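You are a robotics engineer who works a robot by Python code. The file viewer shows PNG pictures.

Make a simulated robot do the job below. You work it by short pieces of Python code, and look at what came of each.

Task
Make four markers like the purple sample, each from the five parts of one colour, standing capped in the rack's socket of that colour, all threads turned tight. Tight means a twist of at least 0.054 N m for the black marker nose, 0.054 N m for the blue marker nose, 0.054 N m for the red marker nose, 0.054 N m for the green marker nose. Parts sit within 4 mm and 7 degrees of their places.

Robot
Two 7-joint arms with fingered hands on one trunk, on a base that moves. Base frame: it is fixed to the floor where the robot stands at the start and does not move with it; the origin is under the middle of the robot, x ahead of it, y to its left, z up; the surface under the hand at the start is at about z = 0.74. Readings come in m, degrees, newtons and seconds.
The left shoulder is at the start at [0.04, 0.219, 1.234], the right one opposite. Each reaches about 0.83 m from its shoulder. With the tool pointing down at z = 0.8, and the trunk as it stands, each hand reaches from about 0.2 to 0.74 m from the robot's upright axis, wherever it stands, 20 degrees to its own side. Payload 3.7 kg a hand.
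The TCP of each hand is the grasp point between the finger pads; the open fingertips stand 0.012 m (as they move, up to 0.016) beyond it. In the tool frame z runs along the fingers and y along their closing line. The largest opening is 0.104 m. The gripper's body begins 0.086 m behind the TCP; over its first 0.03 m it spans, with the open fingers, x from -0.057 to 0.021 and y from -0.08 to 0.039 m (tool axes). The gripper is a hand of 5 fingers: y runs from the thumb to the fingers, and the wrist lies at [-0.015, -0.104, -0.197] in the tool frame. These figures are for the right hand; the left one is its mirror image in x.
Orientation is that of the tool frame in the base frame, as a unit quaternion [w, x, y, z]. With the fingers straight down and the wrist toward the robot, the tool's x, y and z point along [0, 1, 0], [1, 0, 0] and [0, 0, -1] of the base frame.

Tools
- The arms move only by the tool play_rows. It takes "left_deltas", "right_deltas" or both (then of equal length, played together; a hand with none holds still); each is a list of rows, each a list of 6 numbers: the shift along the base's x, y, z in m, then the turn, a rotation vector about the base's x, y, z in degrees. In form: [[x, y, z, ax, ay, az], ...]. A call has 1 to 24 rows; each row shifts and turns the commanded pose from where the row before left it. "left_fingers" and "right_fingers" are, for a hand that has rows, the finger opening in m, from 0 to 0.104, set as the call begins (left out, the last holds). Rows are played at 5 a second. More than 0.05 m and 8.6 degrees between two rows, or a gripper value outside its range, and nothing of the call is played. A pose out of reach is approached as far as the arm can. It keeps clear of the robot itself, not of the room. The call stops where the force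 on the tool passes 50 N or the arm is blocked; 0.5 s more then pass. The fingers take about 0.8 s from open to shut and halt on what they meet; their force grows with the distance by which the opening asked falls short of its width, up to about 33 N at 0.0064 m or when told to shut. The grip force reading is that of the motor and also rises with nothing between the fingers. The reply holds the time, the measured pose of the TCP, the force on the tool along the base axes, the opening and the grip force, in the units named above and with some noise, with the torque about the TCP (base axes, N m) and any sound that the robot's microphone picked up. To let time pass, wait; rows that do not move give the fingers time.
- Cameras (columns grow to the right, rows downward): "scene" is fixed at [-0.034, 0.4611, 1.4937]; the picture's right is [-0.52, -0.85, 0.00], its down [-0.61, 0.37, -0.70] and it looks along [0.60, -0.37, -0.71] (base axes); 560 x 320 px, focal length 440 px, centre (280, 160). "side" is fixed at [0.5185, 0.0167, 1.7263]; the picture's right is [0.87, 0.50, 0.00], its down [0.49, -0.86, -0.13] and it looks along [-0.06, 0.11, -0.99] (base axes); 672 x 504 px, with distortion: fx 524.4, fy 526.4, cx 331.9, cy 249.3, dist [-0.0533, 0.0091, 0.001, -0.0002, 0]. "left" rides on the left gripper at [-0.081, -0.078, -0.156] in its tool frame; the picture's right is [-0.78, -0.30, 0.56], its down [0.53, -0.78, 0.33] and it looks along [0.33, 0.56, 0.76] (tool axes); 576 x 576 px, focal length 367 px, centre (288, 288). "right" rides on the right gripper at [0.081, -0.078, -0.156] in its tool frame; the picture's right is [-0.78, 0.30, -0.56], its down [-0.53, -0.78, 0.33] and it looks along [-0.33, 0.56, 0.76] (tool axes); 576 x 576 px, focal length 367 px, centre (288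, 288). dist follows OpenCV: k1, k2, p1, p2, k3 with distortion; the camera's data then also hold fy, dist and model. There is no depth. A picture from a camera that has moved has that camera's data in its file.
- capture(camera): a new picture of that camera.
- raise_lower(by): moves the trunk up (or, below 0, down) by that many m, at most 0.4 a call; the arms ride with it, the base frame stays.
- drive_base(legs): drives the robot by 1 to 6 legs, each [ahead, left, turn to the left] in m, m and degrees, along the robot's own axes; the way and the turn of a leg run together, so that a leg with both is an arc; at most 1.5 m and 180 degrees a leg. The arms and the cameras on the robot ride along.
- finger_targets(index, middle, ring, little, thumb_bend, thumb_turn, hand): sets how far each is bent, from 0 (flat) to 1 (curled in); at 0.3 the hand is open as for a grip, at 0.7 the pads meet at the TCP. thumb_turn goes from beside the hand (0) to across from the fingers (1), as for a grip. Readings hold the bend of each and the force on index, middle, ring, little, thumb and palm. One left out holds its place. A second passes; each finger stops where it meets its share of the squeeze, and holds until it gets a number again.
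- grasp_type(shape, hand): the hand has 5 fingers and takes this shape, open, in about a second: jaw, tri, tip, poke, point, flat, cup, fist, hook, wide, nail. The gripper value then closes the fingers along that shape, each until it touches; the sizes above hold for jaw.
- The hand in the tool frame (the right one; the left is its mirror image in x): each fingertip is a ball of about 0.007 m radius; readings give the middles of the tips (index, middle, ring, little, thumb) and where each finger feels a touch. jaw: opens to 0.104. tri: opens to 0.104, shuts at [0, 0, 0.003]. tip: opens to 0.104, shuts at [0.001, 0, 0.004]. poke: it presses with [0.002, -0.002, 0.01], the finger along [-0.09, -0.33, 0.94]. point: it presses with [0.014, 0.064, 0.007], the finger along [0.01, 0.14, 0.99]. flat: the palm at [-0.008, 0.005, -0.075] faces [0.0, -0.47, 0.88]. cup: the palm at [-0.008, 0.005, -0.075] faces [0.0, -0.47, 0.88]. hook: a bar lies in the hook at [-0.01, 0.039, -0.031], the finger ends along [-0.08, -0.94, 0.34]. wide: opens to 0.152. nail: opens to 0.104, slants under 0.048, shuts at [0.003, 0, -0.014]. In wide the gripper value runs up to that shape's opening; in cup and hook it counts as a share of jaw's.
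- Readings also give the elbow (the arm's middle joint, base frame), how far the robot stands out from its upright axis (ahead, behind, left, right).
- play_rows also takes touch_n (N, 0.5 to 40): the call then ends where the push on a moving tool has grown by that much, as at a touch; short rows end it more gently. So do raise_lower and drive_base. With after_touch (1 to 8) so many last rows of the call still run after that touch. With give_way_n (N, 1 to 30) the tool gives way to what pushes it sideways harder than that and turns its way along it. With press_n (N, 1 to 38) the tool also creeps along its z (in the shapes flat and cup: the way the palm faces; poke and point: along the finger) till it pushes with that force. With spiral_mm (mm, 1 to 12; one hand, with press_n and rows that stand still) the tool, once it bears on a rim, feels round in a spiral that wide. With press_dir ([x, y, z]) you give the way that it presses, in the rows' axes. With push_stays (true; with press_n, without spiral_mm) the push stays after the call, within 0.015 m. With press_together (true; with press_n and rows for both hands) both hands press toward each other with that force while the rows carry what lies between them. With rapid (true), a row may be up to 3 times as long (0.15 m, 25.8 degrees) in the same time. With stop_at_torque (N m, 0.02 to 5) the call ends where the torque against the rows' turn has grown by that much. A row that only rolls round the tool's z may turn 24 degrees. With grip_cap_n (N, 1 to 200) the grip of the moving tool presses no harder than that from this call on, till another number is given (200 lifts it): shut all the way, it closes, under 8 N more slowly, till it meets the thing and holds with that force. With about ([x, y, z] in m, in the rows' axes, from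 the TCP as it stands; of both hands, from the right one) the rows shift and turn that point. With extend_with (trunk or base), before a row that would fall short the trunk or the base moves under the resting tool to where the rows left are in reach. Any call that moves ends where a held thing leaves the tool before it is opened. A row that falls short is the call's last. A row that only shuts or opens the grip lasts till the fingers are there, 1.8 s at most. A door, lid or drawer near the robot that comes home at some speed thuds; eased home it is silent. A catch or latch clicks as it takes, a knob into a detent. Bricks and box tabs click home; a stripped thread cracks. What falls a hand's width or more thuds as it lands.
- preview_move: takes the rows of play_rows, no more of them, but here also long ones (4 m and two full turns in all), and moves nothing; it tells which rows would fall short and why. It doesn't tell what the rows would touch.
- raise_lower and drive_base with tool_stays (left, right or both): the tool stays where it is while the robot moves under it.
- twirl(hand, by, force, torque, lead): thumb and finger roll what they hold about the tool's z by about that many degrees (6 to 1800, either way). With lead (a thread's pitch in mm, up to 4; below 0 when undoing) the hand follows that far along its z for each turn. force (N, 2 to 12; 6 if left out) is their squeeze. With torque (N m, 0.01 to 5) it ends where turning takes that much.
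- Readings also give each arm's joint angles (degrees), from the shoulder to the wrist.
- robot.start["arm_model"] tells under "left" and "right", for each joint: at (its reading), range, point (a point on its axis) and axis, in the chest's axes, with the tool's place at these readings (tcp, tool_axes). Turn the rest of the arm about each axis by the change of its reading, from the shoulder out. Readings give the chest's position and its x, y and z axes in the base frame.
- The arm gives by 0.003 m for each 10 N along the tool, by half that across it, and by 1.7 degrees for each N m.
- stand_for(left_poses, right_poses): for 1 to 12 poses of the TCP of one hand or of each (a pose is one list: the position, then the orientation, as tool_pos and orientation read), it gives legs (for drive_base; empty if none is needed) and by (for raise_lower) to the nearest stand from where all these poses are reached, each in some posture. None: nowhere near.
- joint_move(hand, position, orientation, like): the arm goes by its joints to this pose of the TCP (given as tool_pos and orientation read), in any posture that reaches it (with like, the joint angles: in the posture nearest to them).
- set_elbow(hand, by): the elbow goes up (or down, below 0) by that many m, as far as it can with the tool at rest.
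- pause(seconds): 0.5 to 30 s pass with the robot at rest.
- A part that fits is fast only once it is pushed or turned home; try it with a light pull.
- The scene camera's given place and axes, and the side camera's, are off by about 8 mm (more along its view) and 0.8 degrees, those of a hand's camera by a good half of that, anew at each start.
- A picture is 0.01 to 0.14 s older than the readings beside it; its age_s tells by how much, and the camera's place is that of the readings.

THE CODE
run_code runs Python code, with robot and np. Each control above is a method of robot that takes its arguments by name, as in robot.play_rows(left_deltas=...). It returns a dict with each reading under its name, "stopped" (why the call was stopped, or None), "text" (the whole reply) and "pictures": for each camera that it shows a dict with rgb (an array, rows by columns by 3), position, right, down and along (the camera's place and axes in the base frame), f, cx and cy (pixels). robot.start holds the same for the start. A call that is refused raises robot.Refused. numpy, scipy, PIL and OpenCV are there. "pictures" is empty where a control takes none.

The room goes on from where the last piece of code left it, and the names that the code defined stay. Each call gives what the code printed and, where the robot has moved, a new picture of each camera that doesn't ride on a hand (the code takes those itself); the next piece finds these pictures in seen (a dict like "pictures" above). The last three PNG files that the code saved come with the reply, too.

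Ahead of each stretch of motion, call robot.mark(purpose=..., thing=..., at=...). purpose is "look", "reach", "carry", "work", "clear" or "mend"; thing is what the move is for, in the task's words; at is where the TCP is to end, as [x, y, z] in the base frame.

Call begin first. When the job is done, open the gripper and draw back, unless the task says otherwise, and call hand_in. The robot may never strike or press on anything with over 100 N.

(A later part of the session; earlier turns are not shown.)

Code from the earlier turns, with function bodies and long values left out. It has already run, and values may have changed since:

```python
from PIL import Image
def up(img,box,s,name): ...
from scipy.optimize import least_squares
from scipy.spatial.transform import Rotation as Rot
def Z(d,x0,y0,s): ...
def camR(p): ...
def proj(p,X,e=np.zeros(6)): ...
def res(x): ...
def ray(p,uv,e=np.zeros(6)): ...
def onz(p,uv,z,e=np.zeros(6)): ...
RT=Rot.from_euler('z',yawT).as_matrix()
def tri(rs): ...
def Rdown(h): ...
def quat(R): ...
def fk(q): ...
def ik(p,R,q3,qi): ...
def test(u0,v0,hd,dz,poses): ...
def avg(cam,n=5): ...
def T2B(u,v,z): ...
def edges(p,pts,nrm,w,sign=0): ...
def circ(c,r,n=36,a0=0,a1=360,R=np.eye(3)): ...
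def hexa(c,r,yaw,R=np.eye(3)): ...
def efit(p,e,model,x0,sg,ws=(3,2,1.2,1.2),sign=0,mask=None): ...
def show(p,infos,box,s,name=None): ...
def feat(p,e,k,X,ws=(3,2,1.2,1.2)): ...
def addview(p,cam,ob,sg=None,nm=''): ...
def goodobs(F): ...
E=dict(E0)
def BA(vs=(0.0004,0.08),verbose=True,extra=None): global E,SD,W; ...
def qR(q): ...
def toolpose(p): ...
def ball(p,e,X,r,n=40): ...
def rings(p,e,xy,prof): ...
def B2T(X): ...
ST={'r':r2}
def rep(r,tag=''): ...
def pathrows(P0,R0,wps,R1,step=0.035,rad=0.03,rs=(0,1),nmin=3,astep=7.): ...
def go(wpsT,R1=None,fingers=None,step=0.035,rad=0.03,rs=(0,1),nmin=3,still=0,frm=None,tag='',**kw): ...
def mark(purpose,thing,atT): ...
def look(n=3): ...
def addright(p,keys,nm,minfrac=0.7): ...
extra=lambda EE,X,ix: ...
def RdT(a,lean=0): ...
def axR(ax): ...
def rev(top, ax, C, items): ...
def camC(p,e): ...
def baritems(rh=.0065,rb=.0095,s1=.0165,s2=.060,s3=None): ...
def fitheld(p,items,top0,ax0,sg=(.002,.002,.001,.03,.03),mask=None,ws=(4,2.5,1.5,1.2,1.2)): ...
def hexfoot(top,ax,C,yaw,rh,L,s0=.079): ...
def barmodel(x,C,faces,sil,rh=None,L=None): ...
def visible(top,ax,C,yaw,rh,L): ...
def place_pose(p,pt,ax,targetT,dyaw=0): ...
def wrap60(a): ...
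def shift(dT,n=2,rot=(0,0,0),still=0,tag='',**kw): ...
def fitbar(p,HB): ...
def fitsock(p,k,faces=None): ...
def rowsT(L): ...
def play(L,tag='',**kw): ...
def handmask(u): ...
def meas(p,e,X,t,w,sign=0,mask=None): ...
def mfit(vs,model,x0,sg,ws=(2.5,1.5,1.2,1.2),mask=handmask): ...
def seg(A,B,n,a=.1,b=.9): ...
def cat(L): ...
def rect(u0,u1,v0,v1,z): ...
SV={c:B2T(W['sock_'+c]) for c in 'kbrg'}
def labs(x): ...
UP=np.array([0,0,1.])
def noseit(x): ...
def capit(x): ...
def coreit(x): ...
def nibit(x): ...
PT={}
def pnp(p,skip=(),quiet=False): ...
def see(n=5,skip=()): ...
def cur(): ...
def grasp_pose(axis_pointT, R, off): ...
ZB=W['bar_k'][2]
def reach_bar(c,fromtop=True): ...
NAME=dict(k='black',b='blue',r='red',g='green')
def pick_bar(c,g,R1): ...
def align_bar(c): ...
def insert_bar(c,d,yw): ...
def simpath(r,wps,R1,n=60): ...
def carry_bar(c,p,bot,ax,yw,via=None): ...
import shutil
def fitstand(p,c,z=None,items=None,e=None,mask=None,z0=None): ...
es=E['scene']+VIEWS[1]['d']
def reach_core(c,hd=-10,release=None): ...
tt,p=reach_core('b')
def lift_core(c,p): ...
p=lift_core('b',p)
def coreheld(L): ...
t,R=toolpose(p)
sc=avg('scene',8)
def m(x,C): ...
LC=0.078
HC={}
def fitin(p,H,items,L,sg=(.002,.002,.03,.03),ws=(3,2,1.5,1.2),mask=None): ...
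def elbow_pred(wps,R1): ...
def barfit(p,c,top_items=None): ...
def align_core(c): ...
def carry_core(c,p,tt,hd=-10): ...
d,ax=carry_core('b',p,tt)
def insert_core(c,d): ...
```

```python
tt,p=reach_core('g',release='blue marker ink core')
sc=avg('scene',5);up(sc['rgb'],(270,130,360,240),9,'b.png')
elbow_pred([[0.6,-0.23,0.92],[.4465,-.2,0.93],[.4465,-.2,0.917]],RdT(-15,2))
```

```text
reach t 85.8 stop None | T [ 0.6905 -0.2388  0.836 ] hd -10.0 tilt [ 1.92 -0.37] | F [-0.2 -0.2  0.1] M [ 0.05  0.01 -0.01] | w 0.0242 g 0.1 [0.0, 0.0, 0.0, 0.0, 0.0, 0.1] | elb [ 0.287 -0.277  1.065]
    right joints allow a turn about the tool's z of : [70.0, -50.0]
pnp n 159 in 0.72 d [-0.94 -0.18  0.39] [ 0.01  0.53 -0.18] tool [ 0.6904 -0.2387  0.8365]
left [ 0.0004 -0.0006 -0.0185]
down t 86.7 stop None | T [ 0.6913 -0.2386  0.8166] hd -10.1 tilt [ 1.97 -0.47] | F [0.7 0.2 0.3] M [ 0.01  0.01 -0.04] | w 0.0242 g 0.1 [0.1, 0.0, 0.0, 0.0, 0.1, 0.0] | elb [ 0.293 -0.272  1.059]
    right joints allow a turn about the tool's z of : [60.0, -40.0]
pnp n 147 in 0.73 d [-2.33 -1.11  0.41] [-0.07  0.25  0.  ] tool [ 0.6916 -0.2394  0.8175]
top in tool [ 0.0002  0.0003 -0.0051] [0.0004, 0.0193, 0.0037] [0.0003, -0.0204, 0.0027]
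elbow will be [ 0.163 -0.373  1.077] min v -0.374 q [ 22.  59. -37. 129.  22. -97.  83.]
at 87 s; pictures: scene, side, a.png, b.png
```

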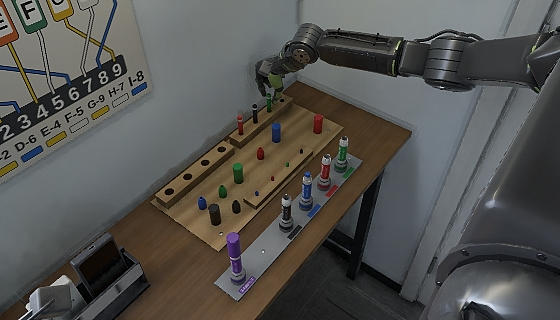

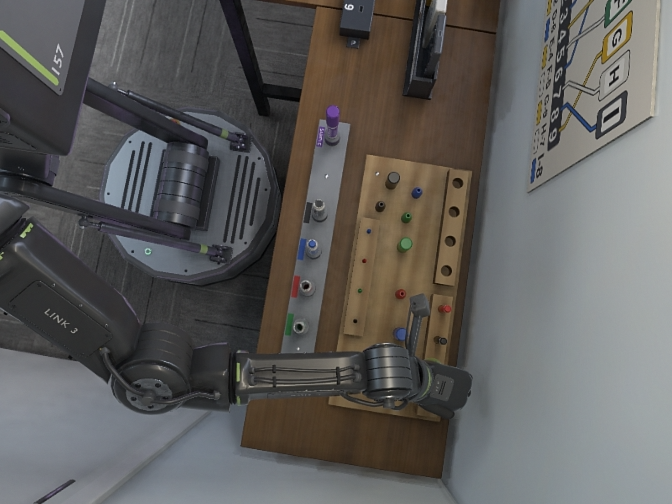

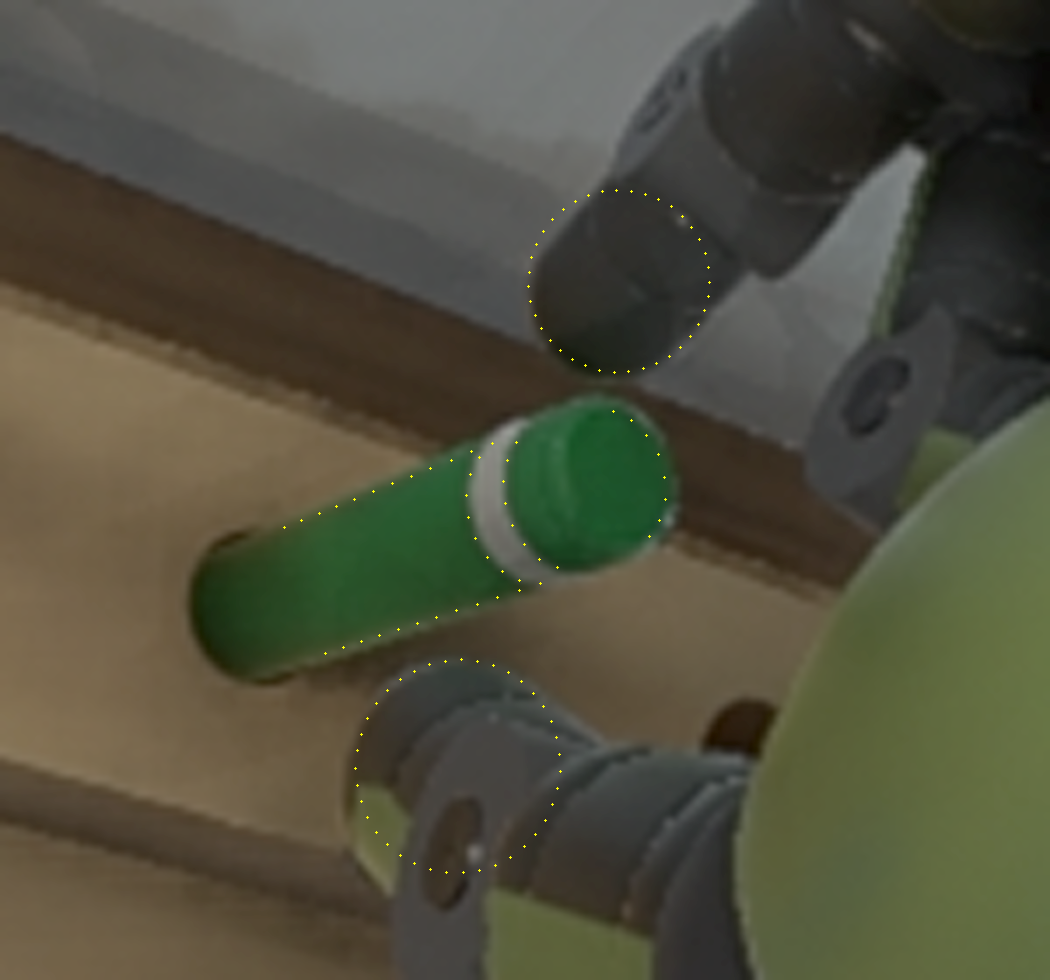

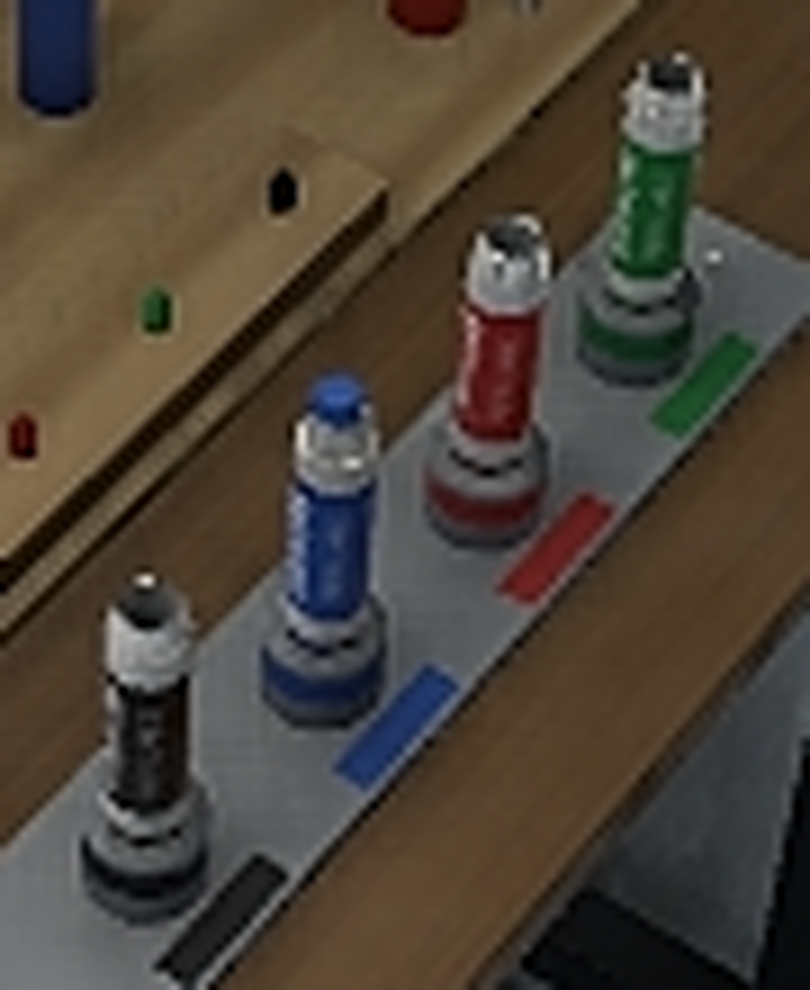

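```python
tt[2]=-0.0056
p=lift_core('g',p)
def lowered(r,dz):
    q=np.array(r['right_joint angles'],float);a,b,pts=fk(q)
    def f(x):
        a2,b2,p2=fk(x);return np.concatenate([(a2-a)*100,Rot.from_matrix(b2@b.T).as_rotvec()*10,[(p2[3,2]-pts[3,2]-dz)*50]])
    r2_=dict(r);r2_['right_joint angles']=least_squares(f,q).x;return r2_
for dz in (0,-0.02,-0.035,-0.05):
    for hd in (0,-10):
        q,o=simpath(lowered(ST['r'],dz),[[0.6,-0.22,0.92],[.4465,-.2,0.93],[.4465,-.2,0.917]],RdT(hd,2));print(dz,hd,o[-1].round(3),q.round(0))
```

```text
grip t 88.4 stop None | T [ 0.6913 -0.2389  0.8168] hd -10.1 tilt [ 1.97 -0.47] | F [-0.5  0.5  0.3] M [0.   0.   0.01] | w 0.0067 g 8.6 [7.0, 0.0, 0.1, 0.0, 6.9, 0.1] | elb [ 0.287 -0.272  1.058]
    left_mean force : [0.03, -0.17, 0.0]
    right_mean force : [0.18, -0.29, 0.19]
    right_touch : [[0.002, 0.0042, 0.0039], None, None, None, [0.0, -0.0072, 0.0019]]
    right joints allow a turn about the tool's z of : [60.0, -40.0]
[0.0026, 0.0079, 0.0039] [-0.0002, -0.0131, 0.0026]
lift t 89.9 stop None | T [ 0.6717 -0.2277  0.8728] hd -10.1 tilt [ 1.97 -0.47] | F [-1.1  0.2  0.7] M [ 0.02 -0.03  0.01] | w 0.0069 g 7.6 [7.2, 0.1, 0.0, 0.1, 7.2, 0.0] | elb [ 0.273 -0.301  1.072]
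    right_touch : [[0.0024, 0.0039, 0.0031], None, None, None, [0.0004, -0.0073, 0.0026]]
    right joints allow a turn about the tool's z of : [90.0, -70.0]
pnp n 181 in 0.84 d [ 0.68 -0.51  0.27] [ 0.06  0.07 -0.04] tool [ 0.672  -0.2282  0.874 ]
0 0 [ 0.147 -0.396  1.114] [ 22.  67. -40. 130.  28. -81.  75.]
0 -10 [ 0.159 -0.383  1.093] [ 23.  62. -40. 129.  25. -91.  82.]
-0.02 0 [ 0.133 -0.377  1.071] [ 11.  59. -25. 130.  25. -86.  66.]
-0.02 -10 [ 0.144 -0.361  1.051] [ 13.  54. -26. 129.  20. -95.  72.]
-0.035 0 [ 0.121 -0.349  1.03 ] [  5.  50. -15. 130.  22. -90.  56.]
-0.035 -10 [ 0.133 -0.332  1.014] [  8.  46. -17. 129.  15. -98.  63.]
-0.05 0 [ 0.112 -0.308  0.988] [  3.  39.  -6. 130.  17. -94.  45.]
-0.05 -10 [ 0.124 -0.291  0.977] [   5.   35.   -9.  129.    9. -101.   52.]
at 90 s; pictures: scene, side
```

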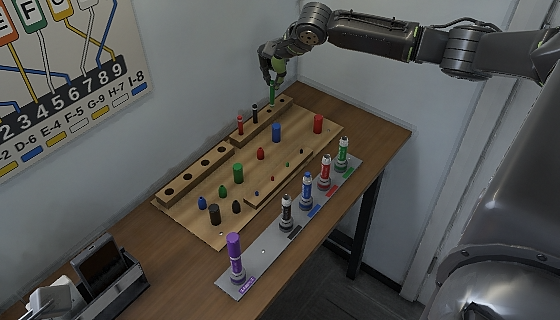

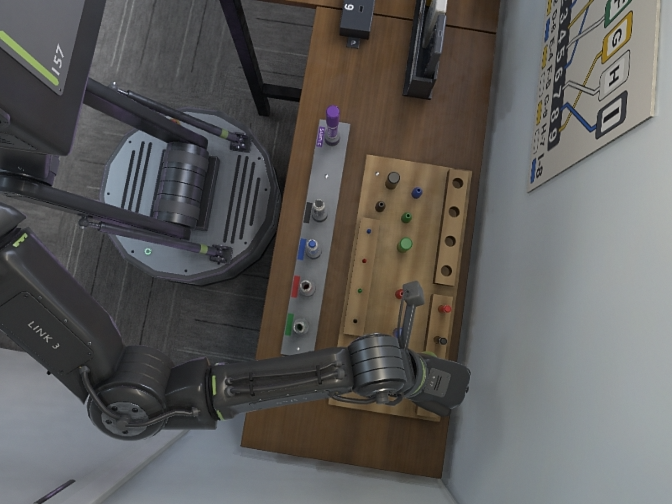

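```python
r=rep(robot.set_elbow(hand='right',by=-0.05),'elbow')
p=see(5)
d,ax=carry_core('g',p,tt,hd=-8)
```

```text
elbow t 91.0 stop None | T [ 0.6728 -0.2272  0.874 ] hd -10.1 tilt [ 1.92 -0.37] | F [ 0.3 -0.1  0.2] M [ 0.03 -0.    0.  ] | w 0.0068 g 8.1 [7.3, 0.0, 0.0, 0.1, 7.3, 0.1] | elb [ 0.27  -0.255  1.022]
    right_touch : [[0.0013, 0.0046, 0.0035], None, None, None, [0.0011, -0.0089, 0.003]]
pnp n 178 in 0.83 d [ 0.74 -0.42  0.3 ] [0.07 0.05 0.  ] tool [ 0.6723 -0.2275  0.8741]
held: top [ 1.3058 -2.4082 -5.6   ] tilt [-1.97  0.19] bot [ 0.6726 -0.2259  0.8016] 0.7 0.26
elbow will be [ 0.13  -0.299  0.985] min v -0.299 q [   7.   37.  -10.  128.   13. -100.   51.]
carry t 93.6 stop None | T [ 0.4471 -0.2022  0.9144] hd -7.5 tilt [-0.1  -0.06] | F [ 0.6  1.  -0.3] M [0.04 0.   0.  ] | w 0.0078 g 7.6 [7.4, 0.0, 0.0, 0.0, 7.3, 0.1] | elb [ 0.102 -0.332  1.006]
    right_touch : [[0.001, 0.0046, 0.004], None, None, None, [0.0004, -0.0084, 0.0017]]
    right joints allow a turn about the tool's z of : [80.0, -220.0]
aim [ 0.449  -0.2019  0.9162]
pnp n 538 in 0.93 d [-0.18 -0.58 -0.3 ] [ 0.09 -0.08 -0.03] tool [ 0.4471 -0.2019  0.916 ]
held: top [ 0.5953 -2.3452 -5.6   ] tilt [ 1.28 -0.94] bot [ 0.4431 -0.1997  0.8436] 0.81 0.31
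g top-socket [ 0.0387 -0.0809 74.2026] foot [ 0.263  -0.0031] 0.83
to mouth [ 3.6316 -0.6425 -2.8368]
at 94 s; pictures: scene, side, b.png, a.png
```

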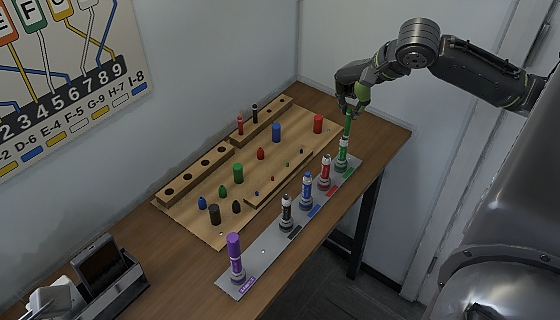

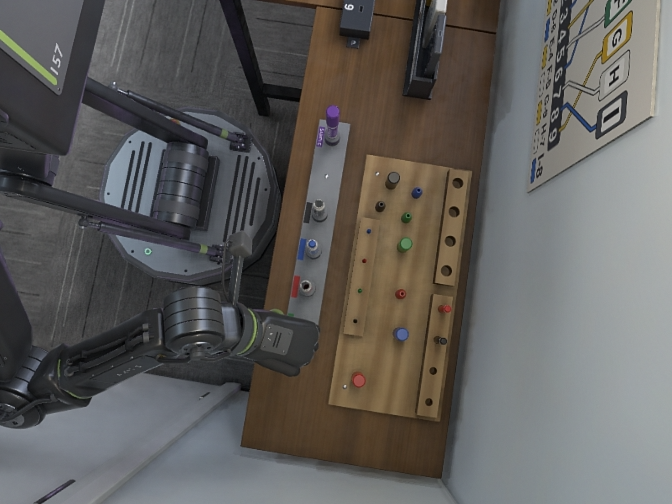

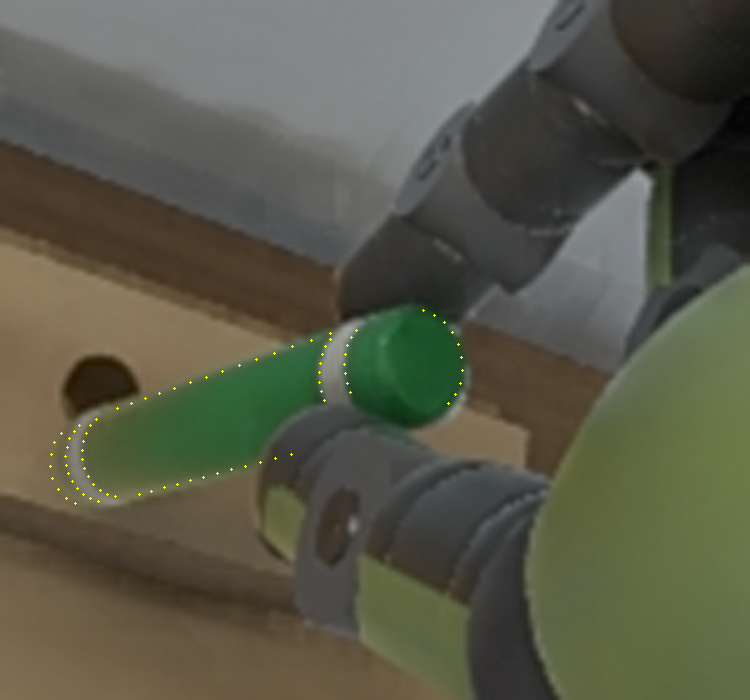

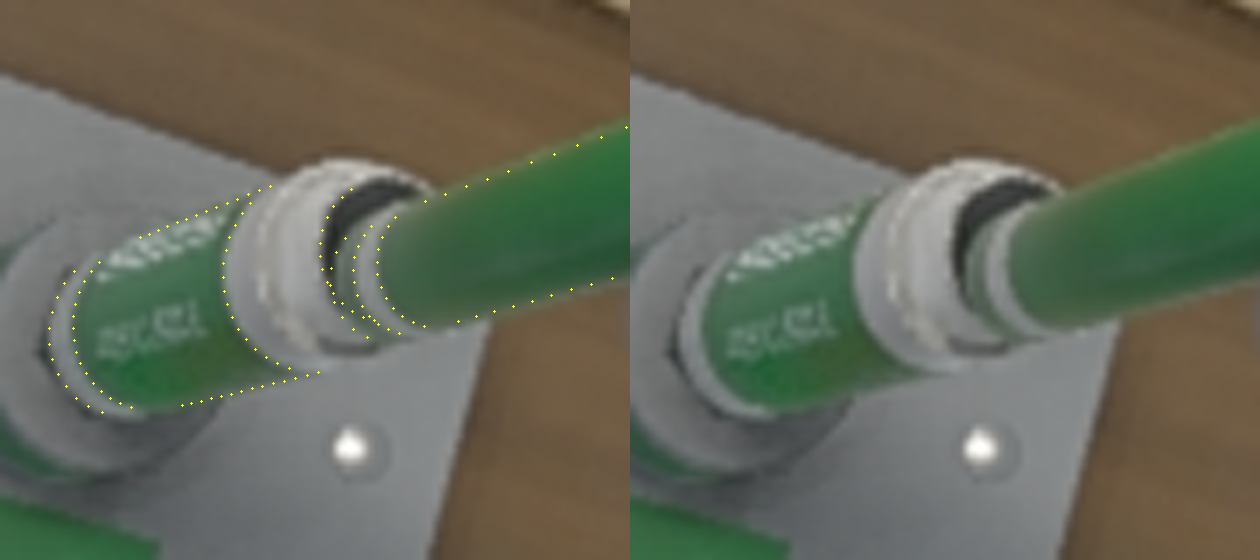

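```python
def correct(p,bot,ax,target,tag='centre',gain=1.0,tilt=1.0):
    t,R=toolpose(p);a=ax*tilt+UP*(1-tilt);P1,R1=place_pose(p,bot,a,target)
    dT=P1-B2T(t);rv=np.degrees(RT.T@Rot.from_matrix(R1@R.T).as_rotvec());dT[:2]*=gain
    return play([[*(dT/2),*(rv/2)]]*2,tag)
def core_in(c,d,ax):
    for _ in range(2):
        if np.hypot(*d[:2])<0.0021 and np.hypot(*ax[:2])<0.026: break
        p=ST['p'];t,R=toolpose(p);bot=t+R@HC['top']-ax*LC
        correct(p,bot,ax,B2T(bot)+d+[0,0,0.002]);d,ax=align_core(c)
    assert np.hypot(*d[:2])<0.0021
    shutil.copy('a.png','b.png')
    return insert_core(c,d)
r=core_in('g',d,ax)
```

```text
centre t 94.4 stop None | T [ 0.4497 -0.2016  0.915 ] hd -7.7 tilt [ 1.27 -1.25] | F [-0.6  0.2  0.1] M [ 0.02 -0.01  0.  ] | w 0.0078 g 7.6 [7.3, 0.0, 0.1, 0.1, 7.3, 0.0] | elb [ 0.099 -0.331  1.008]
    right_touch : [[0.0011, 0.005, 0.004], None, None, None, [0.0014, -0.008, 0.0017]]
    right joints allow a turn about the tool's z of : [80.0, -230.0]
pnp n 526 in 0.98 d [-0.07  0.6  -0.55] [-0.02 -0.04  0.06] tool [ 0.45   -0.2024  0.9153]
held: top [ 0.7468 -1.9067 -5.6   ] tilt [0.46 0.4 ] bot [ 0.4475 -0.2018  0.8428] 0.74 0.3
g top-socket [ 0.2092 -0.1531 74.2027] foot [ 0.3447 -0.0099] 0.86
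to mouth [-0.5203  1.3478 -2.0714]
insert t 97.7 stop None | T [ 0.4489 -0.1997  0.8536] hd -7.7 tilt [ 1.27 -1.25] | F [-0.6 -0.1  0.1] M [-0.    0.02  0.01] | w 0.0072 g 8.2 [7.2, 0.1, 0.0, 0.1, 7.2, 0.0] | elb [ 0.076 -0.314  0.99 ]
    right_touch : [[0.0013, 0.0042, 0.0033], None, None, None, [-0.0011, -0.0079, 0.0021]]
    right joints allow a turn about the tool's z of : [100.0, -220.0]
pnp n 505 in 0.96 d [ 0.81  0.34 -0.1 ] [-0.02  0.01  0.04] tool [ 0.449  -0.2006  0.8537]
at 98 s; pictures: scene, side, b.png, a.png
```

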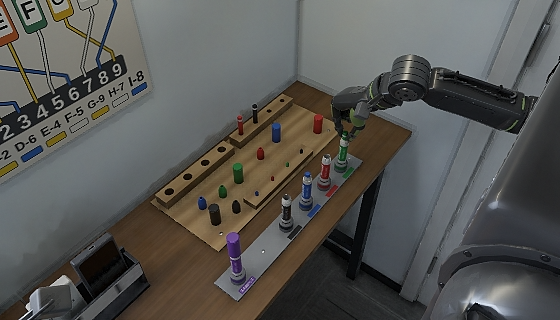

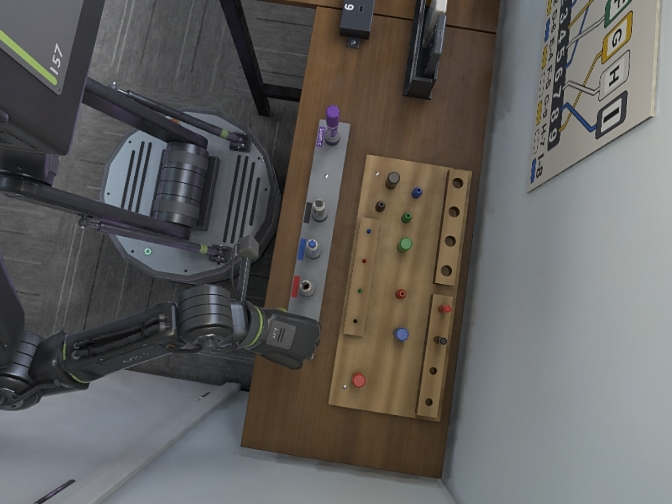

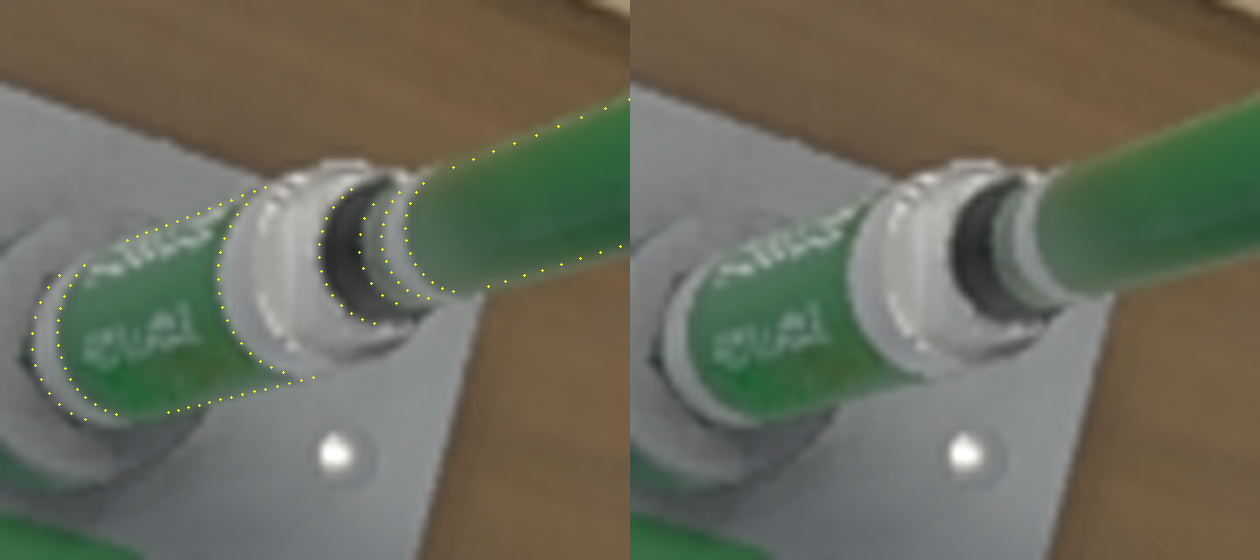

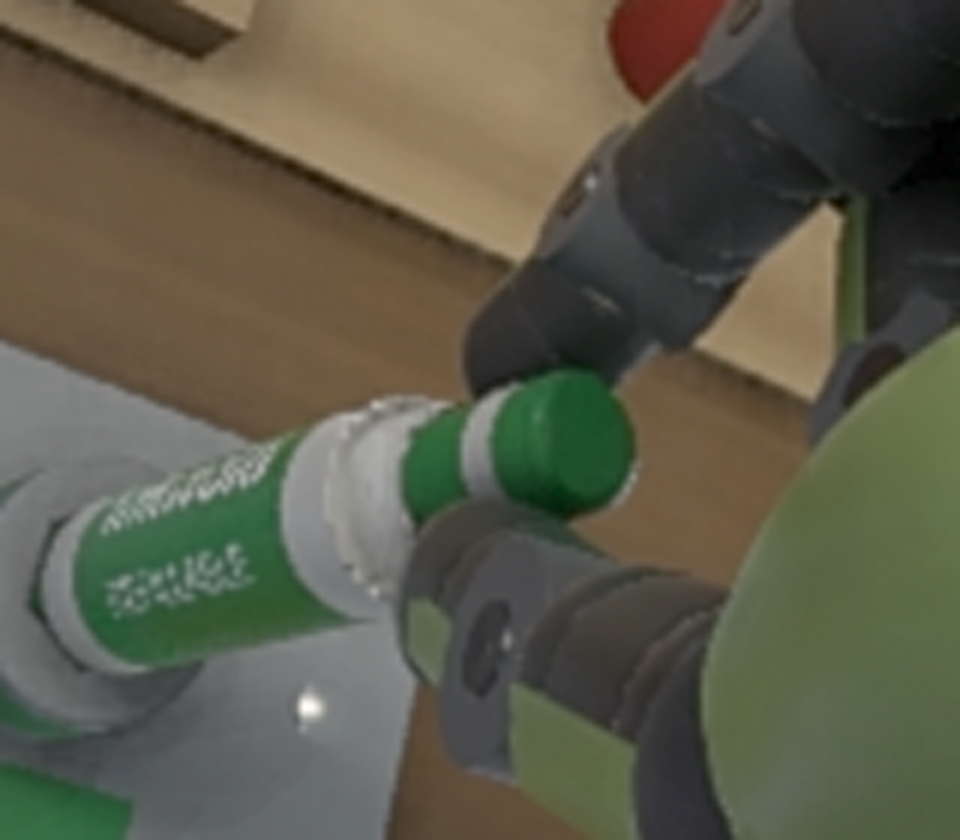

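```python
tt,p=reach_core('k',hd=0,release='green marker ink core')
tt[2]=(tt[2]+(ST['r']['right_tool_pos'][2]-0.8226))/2
assert np.hypot(tt[0]-0.0003,tt[1]-0.0005)<0.0018
p=lift_core('k',p)
d,ax=carry_core('k',p,tt,hd=8)
```

```text
reach t 101.0 stop None | T [ 0.6918 -0.183   0.8348] hd 0.0 tilt [2.   0.12] | F [0.3 0.1 0.2] M [0.04 0.01 0.03] | w 0.0253 g 0.1 [0.0, 0.1, 0.0, 0.0, 0.1, 0.1] | elb [ 0.287 -0.226  1.024]
    right joints allow a turn about the tool's z of : [80.0, -50.0]
pnp n 183 in 0.90 d [-0.34 -0.6   0.75] [ 0.01 -0.    0.05] tool [ 0.6923 -0.1842  0.8353]
left [-0.0013 -0.0004 -0.0172]
down t 101.9 stop None | T [ 0.6913 -0.1835  0.8186] hd 0.0 tilt [2.   0.12] | F [ 0.2 -0.7  0. ] M [ 0.01 -0.04  0.  ] | w 0.0253 g 0.2 [0.0, 0.1, 0.0, 0.0, 0.1, 0.0] | elb [ 0.284 -0.221  1.019]
    right joints allow a turn about the tool's z of : [70.0, -40.0]
pnp n 163 in 0.82 d [-1.02 -1.1   0.81] [-0.11 -0.06 -0.01] tool [ 0.6914 -0.1847  0.8179]
top in tool [ 0.0004  0.0007 -0.0047] [0.0003, 0.0192, 0.0039] [0.0005, -0.0191, 0.0029]
grip t 103.6 stop None | T [ 0.6912 -0.1836  0.8189] hd 0.0 tilt [2.07 0.03] | F [ 0.6 -0.3  0.2] M [-0.02 -0.    0.  ] | w 0.0046 g 3.4 [5.5, 0.1, 0.2, 0.0, 5.3, 0.0] | elb [ 0.282 -0.223  1.02 ]
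    left_mean force : [-0.25, -0.12, 0.1]
    right_mean force : [0.1, 0.0, 0.24]
    right_touch : [[0.0022, 0.0054, 0.0052], None, None, None, [0.0008, -0.0075, 0.0032]]
    right joints allow a turn about the tool's z of : [70.0, -40.0]
[0.0006, 0.0093, 0.0046] [-0.0002, -0.0132, 0.0033]
lift t 105.2 stop None | T [ 0.6701 -0.1725  0.8744] hd 0.0 tilt [2.07 0.03] | F [-0.1 -0.7  0. ] M [-0.01  0.01 -0.01] | w 0.0054 g 4.0 [4.5, 0.0, 0.0, 0.0, 4.5, 0.0] | elb [ 0.274 -0.24   1.018]
    right_touch : [[0.0028, 0.004, 0.0039], None, None, None, [0.0011, -0.0081, 0.0031]]
    right joints allow a turn about the tool's z of : [100.0, -70.0]
pnp n 168 in 0.89 d [-0.02 -1.18  1.65] [0.04 0.03 0.04] tool [ 0.6704 -0.1724  0.8738]
held: top [ 1.469  -2.0254 -4.3352] tilt [-0.7   0.57] bot [ 0.6692 -0.1717  0.8001] 0.77 0.24
elbow will be [ 0.198 -0.177  0.947] min v -0.241 q [  20.   15.  -38.  126.   -5. -109.   51.]
carry t 108.8 stop None | T [0.4492 0.01   0.9177] hd 8.0 tilt [1.28 1.16] | F [ 0.  -0.4  0.6] M [ 0.   -0.02 -0.01] | w 0.0032 g 4.1 [4.2, 0.0, 0.1, 0.0, 4.4, 0.0] | elb [ 0.187 -0.218  0.956]
    right_touch : [[0.0018, 0.0034, 0.0051], None, None, None, [0.0016, -0.0079, 0.0046]]
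    right joints allow a turn about the tool's z of : [50.0, -240.0]
aim [0.4484 0.0088 0.9175]
pnp n 446 in 0.98 d [-1.17 -0.35 -0.47] [-0.03  0.09  0.03] tool [0.4484 0.01   0.9187]
held: top [ 2.0214 -2.5969 -4.3352] tilt [-1.77 -0.53] bot [0.4479 0.0123 0.845 ] 0.76 0.29
k top-socket [-0.0489  0.0276 74.2144] foot [0.1034 0.1129] 0.79
to mouth [-1.8599 -2.3238 -4.2219]
at 109 s; pictures: scene, side, b.png, a.png
```

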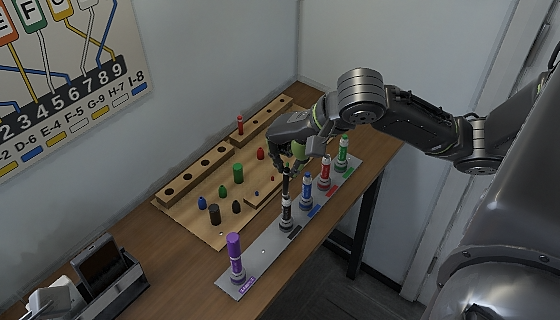

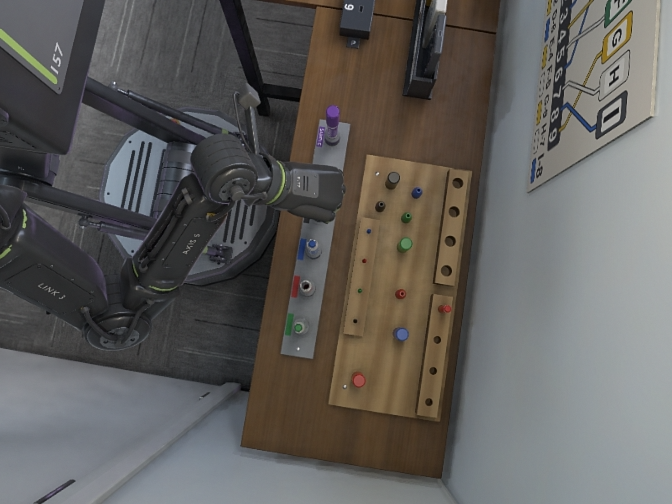

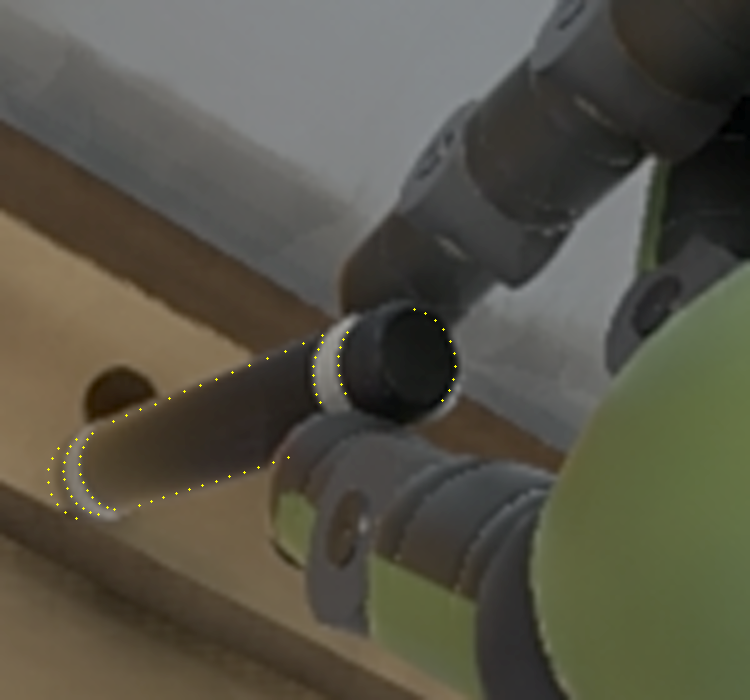

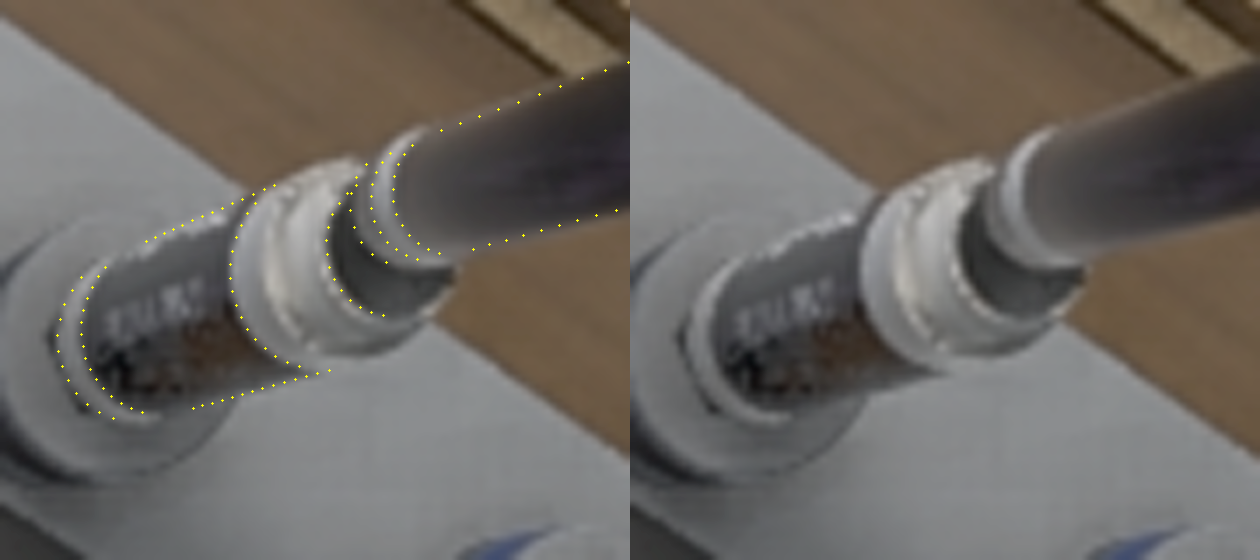

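```python
r=core_in('k',d,ax)
```

```text
centre t 109.5 stop None | T [0.4509 0.0076 0.9163] hd 7.9 tilt [-0.19  0.43] | F [-0.6 -0.6 -0.3] M [ 0.01  0.04 -0.02] | w 0.0032 g 4.2 [4.3, 0.1, 0.0, 0.0, 4.3, 0.0] | elb [ 0.191 -0.215  0.957]
    right_touch : [[0.0021, 0.0043, 0.0055], None, None, None, [0.0012, -0.0079, 0.0031]]
    right joints allow a turn about the tool's z of : [50.0, -240.0]
pnp n 447 in 0.98 d [ 0.28  0.06 -0.58] [-0.08  0.08  0.1 ] tool [0.4497 0.0077 0.9167]
held: top [ 2.0185 -2.6101 -4.3352] tilt [-0.38  0.06] bot [0.4474 0.0092 0.843 ] 0.87 0.3
k top-socket [-0.1345  0.1733 74.2144] foot [0.0271 0.0416] 0.92
to mouth [-1.4478  0.866  -2.2517]
insert t 112.8 stop None | T [0.4484 0.008  0.8538] hd 7.9 tilt [-0.28  0.36] | F [-0.2 -0.8 -0.2] M [0.01 0.04 0.  ] | w 0.0032 g 3.5 [4.3, 0.0, 0.1, 0.1, 4.3, 0.0] | elb [ 0.156 -0.223  0.947]
    right_touch : [[0.0017, 0.0044, 0.0049], None, None, None, [0.0017, -0.0079, 0.0045]]
    right joints allow a turn about the tool's z of : [70.0, -230.0]
pnp n 418 in 0.99 d [0.09 0.54 0.19] [-0.   -0.04  0.04] tool [0.4472 0.008  0.8535]
at 113 s; pictures: scene, side, b.png, a.png
```

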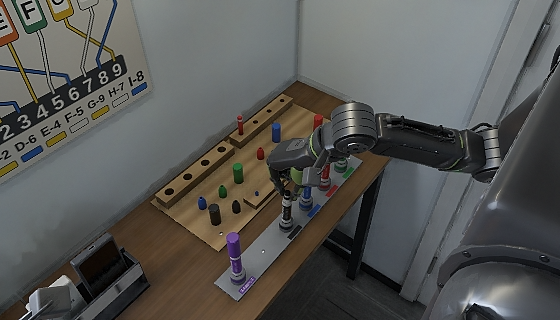

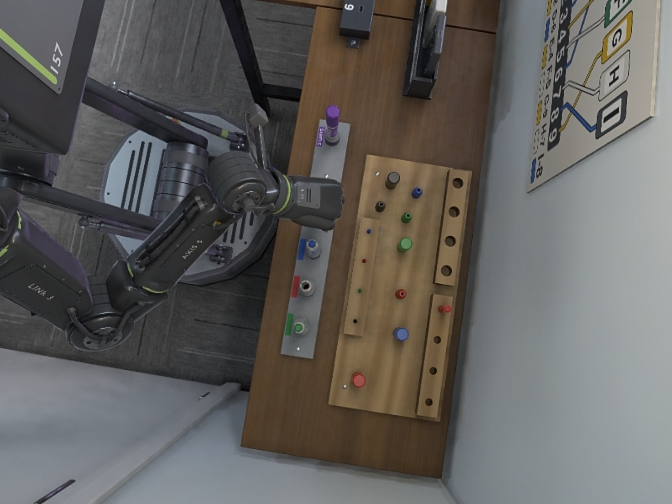

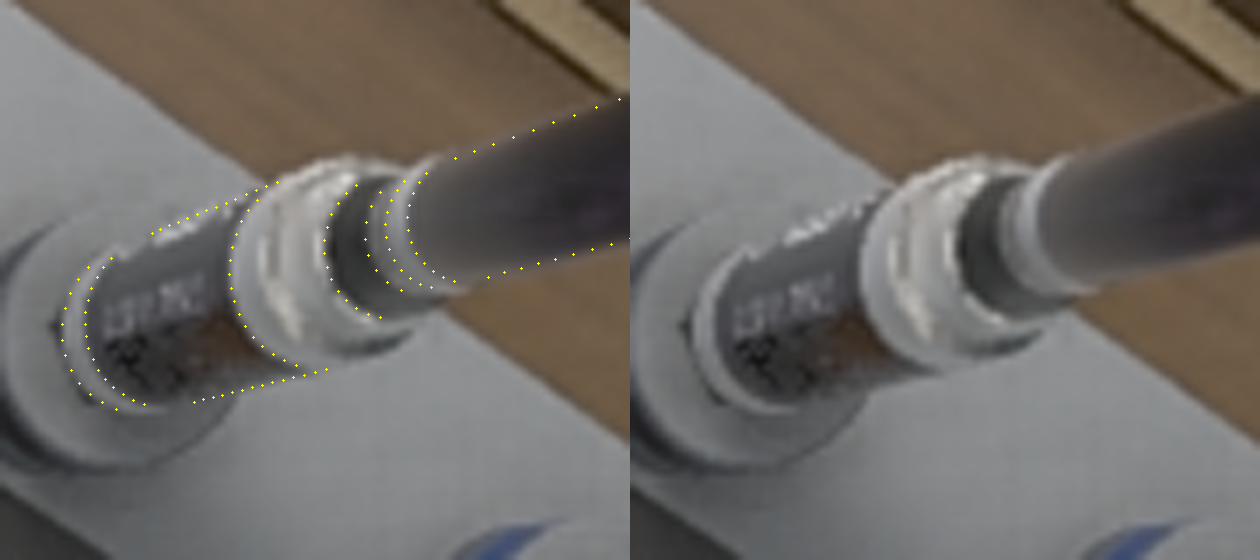

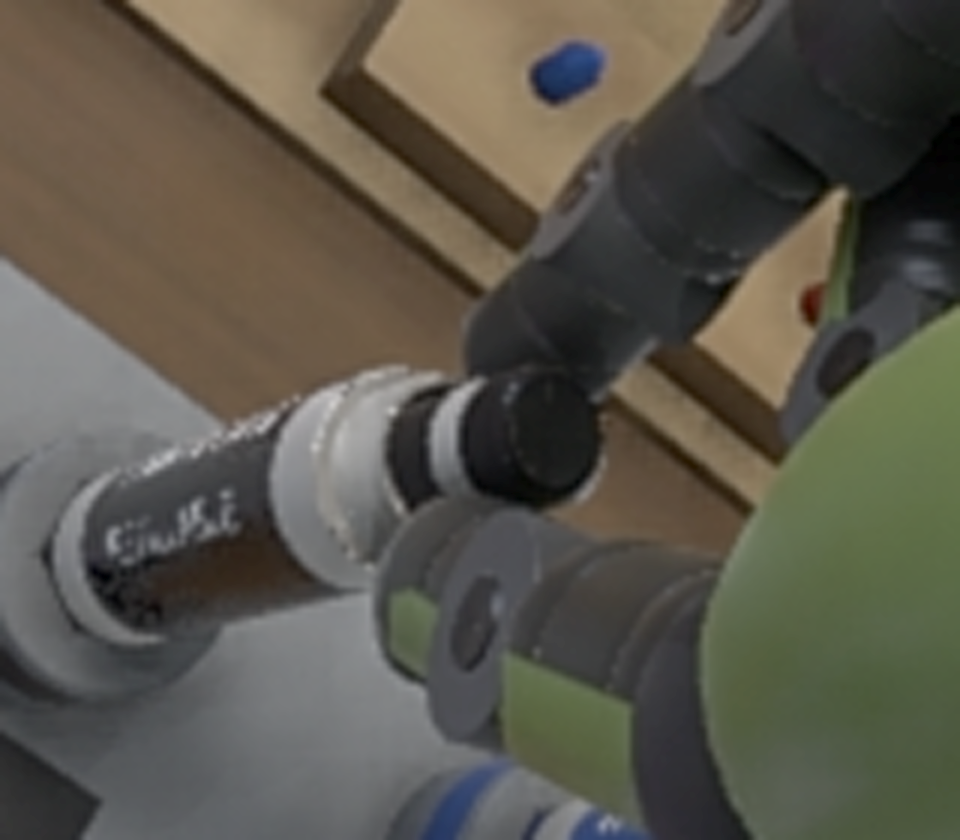

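```python
def reach_core(c,hd=-10,release=None):
    t,R=cur();tT=B2T(t);R1=RdT(hd,2.0);b=B2T(PT['core_'+c]);g=grasp_pose(b-[0,0,0.009],R1,[-0.0003,-0.0005,0.0035])
    wp=[[g[0]-0.004,g[1],0.856],[g[0],g[1],0.836]]
    pre=[]
    if release: wp=[[tT[0],tT[1],0.874]]+wp;pre=[[0]*6];mark('clear',release,wp[0])
    rows=pre+pathrows(t,R,[RT@np.array(w) for w in wp],R1,0.036,0.018,(0.1,0.85))
    mark('reach',NAME[c]+' marker ink core',g)
    r=rep(robot.play_rows(right_deltas=rows,right_fingers=0.024),'reach')
    t,R=cur();d=g-B2T(t);print('left',d)
    r=play([[d[0]*.8,d[1]*.8,d[2]*0.3],[0,0,d[2]*0.45],[0,0,d[2]*0.25]],'down')
    p=see(4);t,R=toolpose(p);tt=R.T@(PT['core_'+c]-t);print('top in tool',tt,r['right_fingertips'][0],r['right_fingertips'][4])
    return tt,p
tt,p=reach_core('r',hd=0,release='black marker ink core')
tt[2]=(tt[2]+(ST['r']['right_tool_pos'][2]-0.8226))/2
assert np.hypot(tt[0],tt[1])<0.0018
p=lift_core('r',p)
d,ax=carry_core('r',p,tt,hd=0)
r=core_in('r',d,ax)
```

```text
reach t 116.5 stop None | T [ 0.6931 -0.1285  0.8353] hd 0.6 tilt [ 1.88 -0.09] | F [0.  1.2 0.4] M [0.02 0.02 0.02] | w 0.022 g 0.2 [0.0, 0.0, 0.0, 0.1, 0.0, 0.0] | elb [ 0.293 -0.199  1.019]
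    right joints allow a turn about the tool's z of : [70.0, -50.0]
pnp n 169 in 0.89 d [-0.4  -0.21 -0.04] [ 0.21 -0.01  0.  ] tool [ 0.6928 -0.1291  0.8351]
left [-0.001   0.0001 -0.018 ]
down t 117.5 stop None | T [ 0.6914 -0.1284  0.817 ] hd 0.4 tilt [ 1.78 -0.16] | F [-0.2  0.1 -0.5] M [ 0.01 -0.    0.  ] | w 0.022 g 0.0 [0.0, 0.1, 0.1, 0.0, 0.1, 0.1] | elb [ 0.29  -0.201  1.015]
    right joints allow a turn about the tool's z of : [70.0, -50.0]
pnp n 155 in 0.90 d [ 0.28 -0.29 -1.05] [ 0.01  0.11 -0.05] tool [ 0.6921 -0.1289  0.8171]
top in tool [-0.0004 -0.0004 -0.0055] [0.0009, 0.0197, 0.0042] [-0.0007, -0.0192, 0.0029]
grip t 119.0 stop None | T [ 0.6915 -0.1285  0.8172] hd 0.4 tilt [ 1.78 -0.16] | F [0.4 0.  0.2] M [0.01 0.01 0.01] | w 0.0057 g 8.0 [8.3, 0.0, 0.1, 0.1, 8.3, 0.0] | elb [ 0.29  -0.2    1.015]
    left_mean force : [0.09, -0.06, -0.15]
    right_mean force : [0.06, -0.1, 0.4]
    right_touch : [[-0.0001, 0.0045, 0.0041], None, None, None, [0.0007, -0.0071, 0.0035]]
    right joints allow a turn about the tool's z of : [70.0, -50.0]
[0.0012, 0.0088, 0.0038] [-0.0005, -0.0114, 0.0035]
lift t 120.4 stop None | T [ 0.6727 -0.1172  0.8748] hd 0.4 tilt [ 1.94 -0.19] | F [-0.2 -0.2  0. ] M [0.   0.   0.01] | w 0.0057 g 7.9 [8.2, 0.0, 0.0, 0.0, 8.3, 0.0] | elb [ 0.284 -0.218  1.019]
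    right_touch : [[0.0005, 0.0045, 0.0037], None, None, None, [0.0012, -0.0071, 0.003]]
    right joints allow a turn about the tool's z of : [90.0, -70.0]
pnp n 185 in 0.88 d [ 0.25  0.27 -0.08] [-0.04  0.07 -0.02] tool [ 0.6714 -0.117   0.8747]
held: top [-0.134  -1.0077 -5.5327] tilt [ 0.02 -0.53] bot [ 0.6702 -0.1164  0.8022] 0.75 0.25
elbow will be [ 0.149 -0.274  0.972] min v -0.274 q [  11.   33.  -21.  131.    7. -102.   51.]
carry t 122.8 stop None | T [ 0.4464 -0.1307  0.9172] hd -0.1 tilt [ 1.94 -0.61] | F [ 0.2  1.3 -0.8] M [-0.01  0.01  0.01] | w 0.0057 g 8.7 [8.2, 0.0, 0.0, 0.0, 8.2, 0.1] | elb [ 0.124 -0.313  0.996]
    right_touch : [[-0.0001, 0.0055, 0.0041], None, None, None, [0.0011, -0.0076, 0.0033]]
    right joints allow a turn about the tool's z of : [70.0, -230.0]
aim [ 0.4477 -0.1302  0.9163]
pnp n 649 in 0.98 d [ 0.38 -0.84  0.6 ] [-0.11  0.   -0.03] tool [ 0.4471 -0.1312  0.9161]
held: top [-0.1111 -0.9075 -5.5327] tilt [ 0.33 -0.24] bot [ 0.4455 -0.1309  0.8436] 0.75 0.28
r top-socket [ 0.0883 -0.2132 74.2112] foot [ 0.2159 -0.2622] 0.88
to mouth [ 1.0686  0.493  -2.8494]
insert t 126.2 stop None | T [ 0.4486 -0.1302  0.8533] hd -0.1 tilt [ 1.79 -0.58] | F [0.6 0.3 1.1] M [ 0.01  0.01 -0.01] | w 0.0057 g 7.8 [8.1, 0.0, 0.1, 0.1, 8.2, 0.0] | elb [ 0.096 -0.302  0.983]
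    right_touch : [[0.0001, 0.0043, 0.0041], None, None, None, [0.0004, -0.0071, 0.0025]]
    right joints allow a turn about the tool's z of : [90.0, -230.0]
pnp n 614 in 0.98 d [-0.21 -0.13 -1.79] [-0.03 -0.1  -0.11] tool [ 0.4481 -0.1309  0.8537]
at 126 s; pictures: scene, side, b.png, a.png
```

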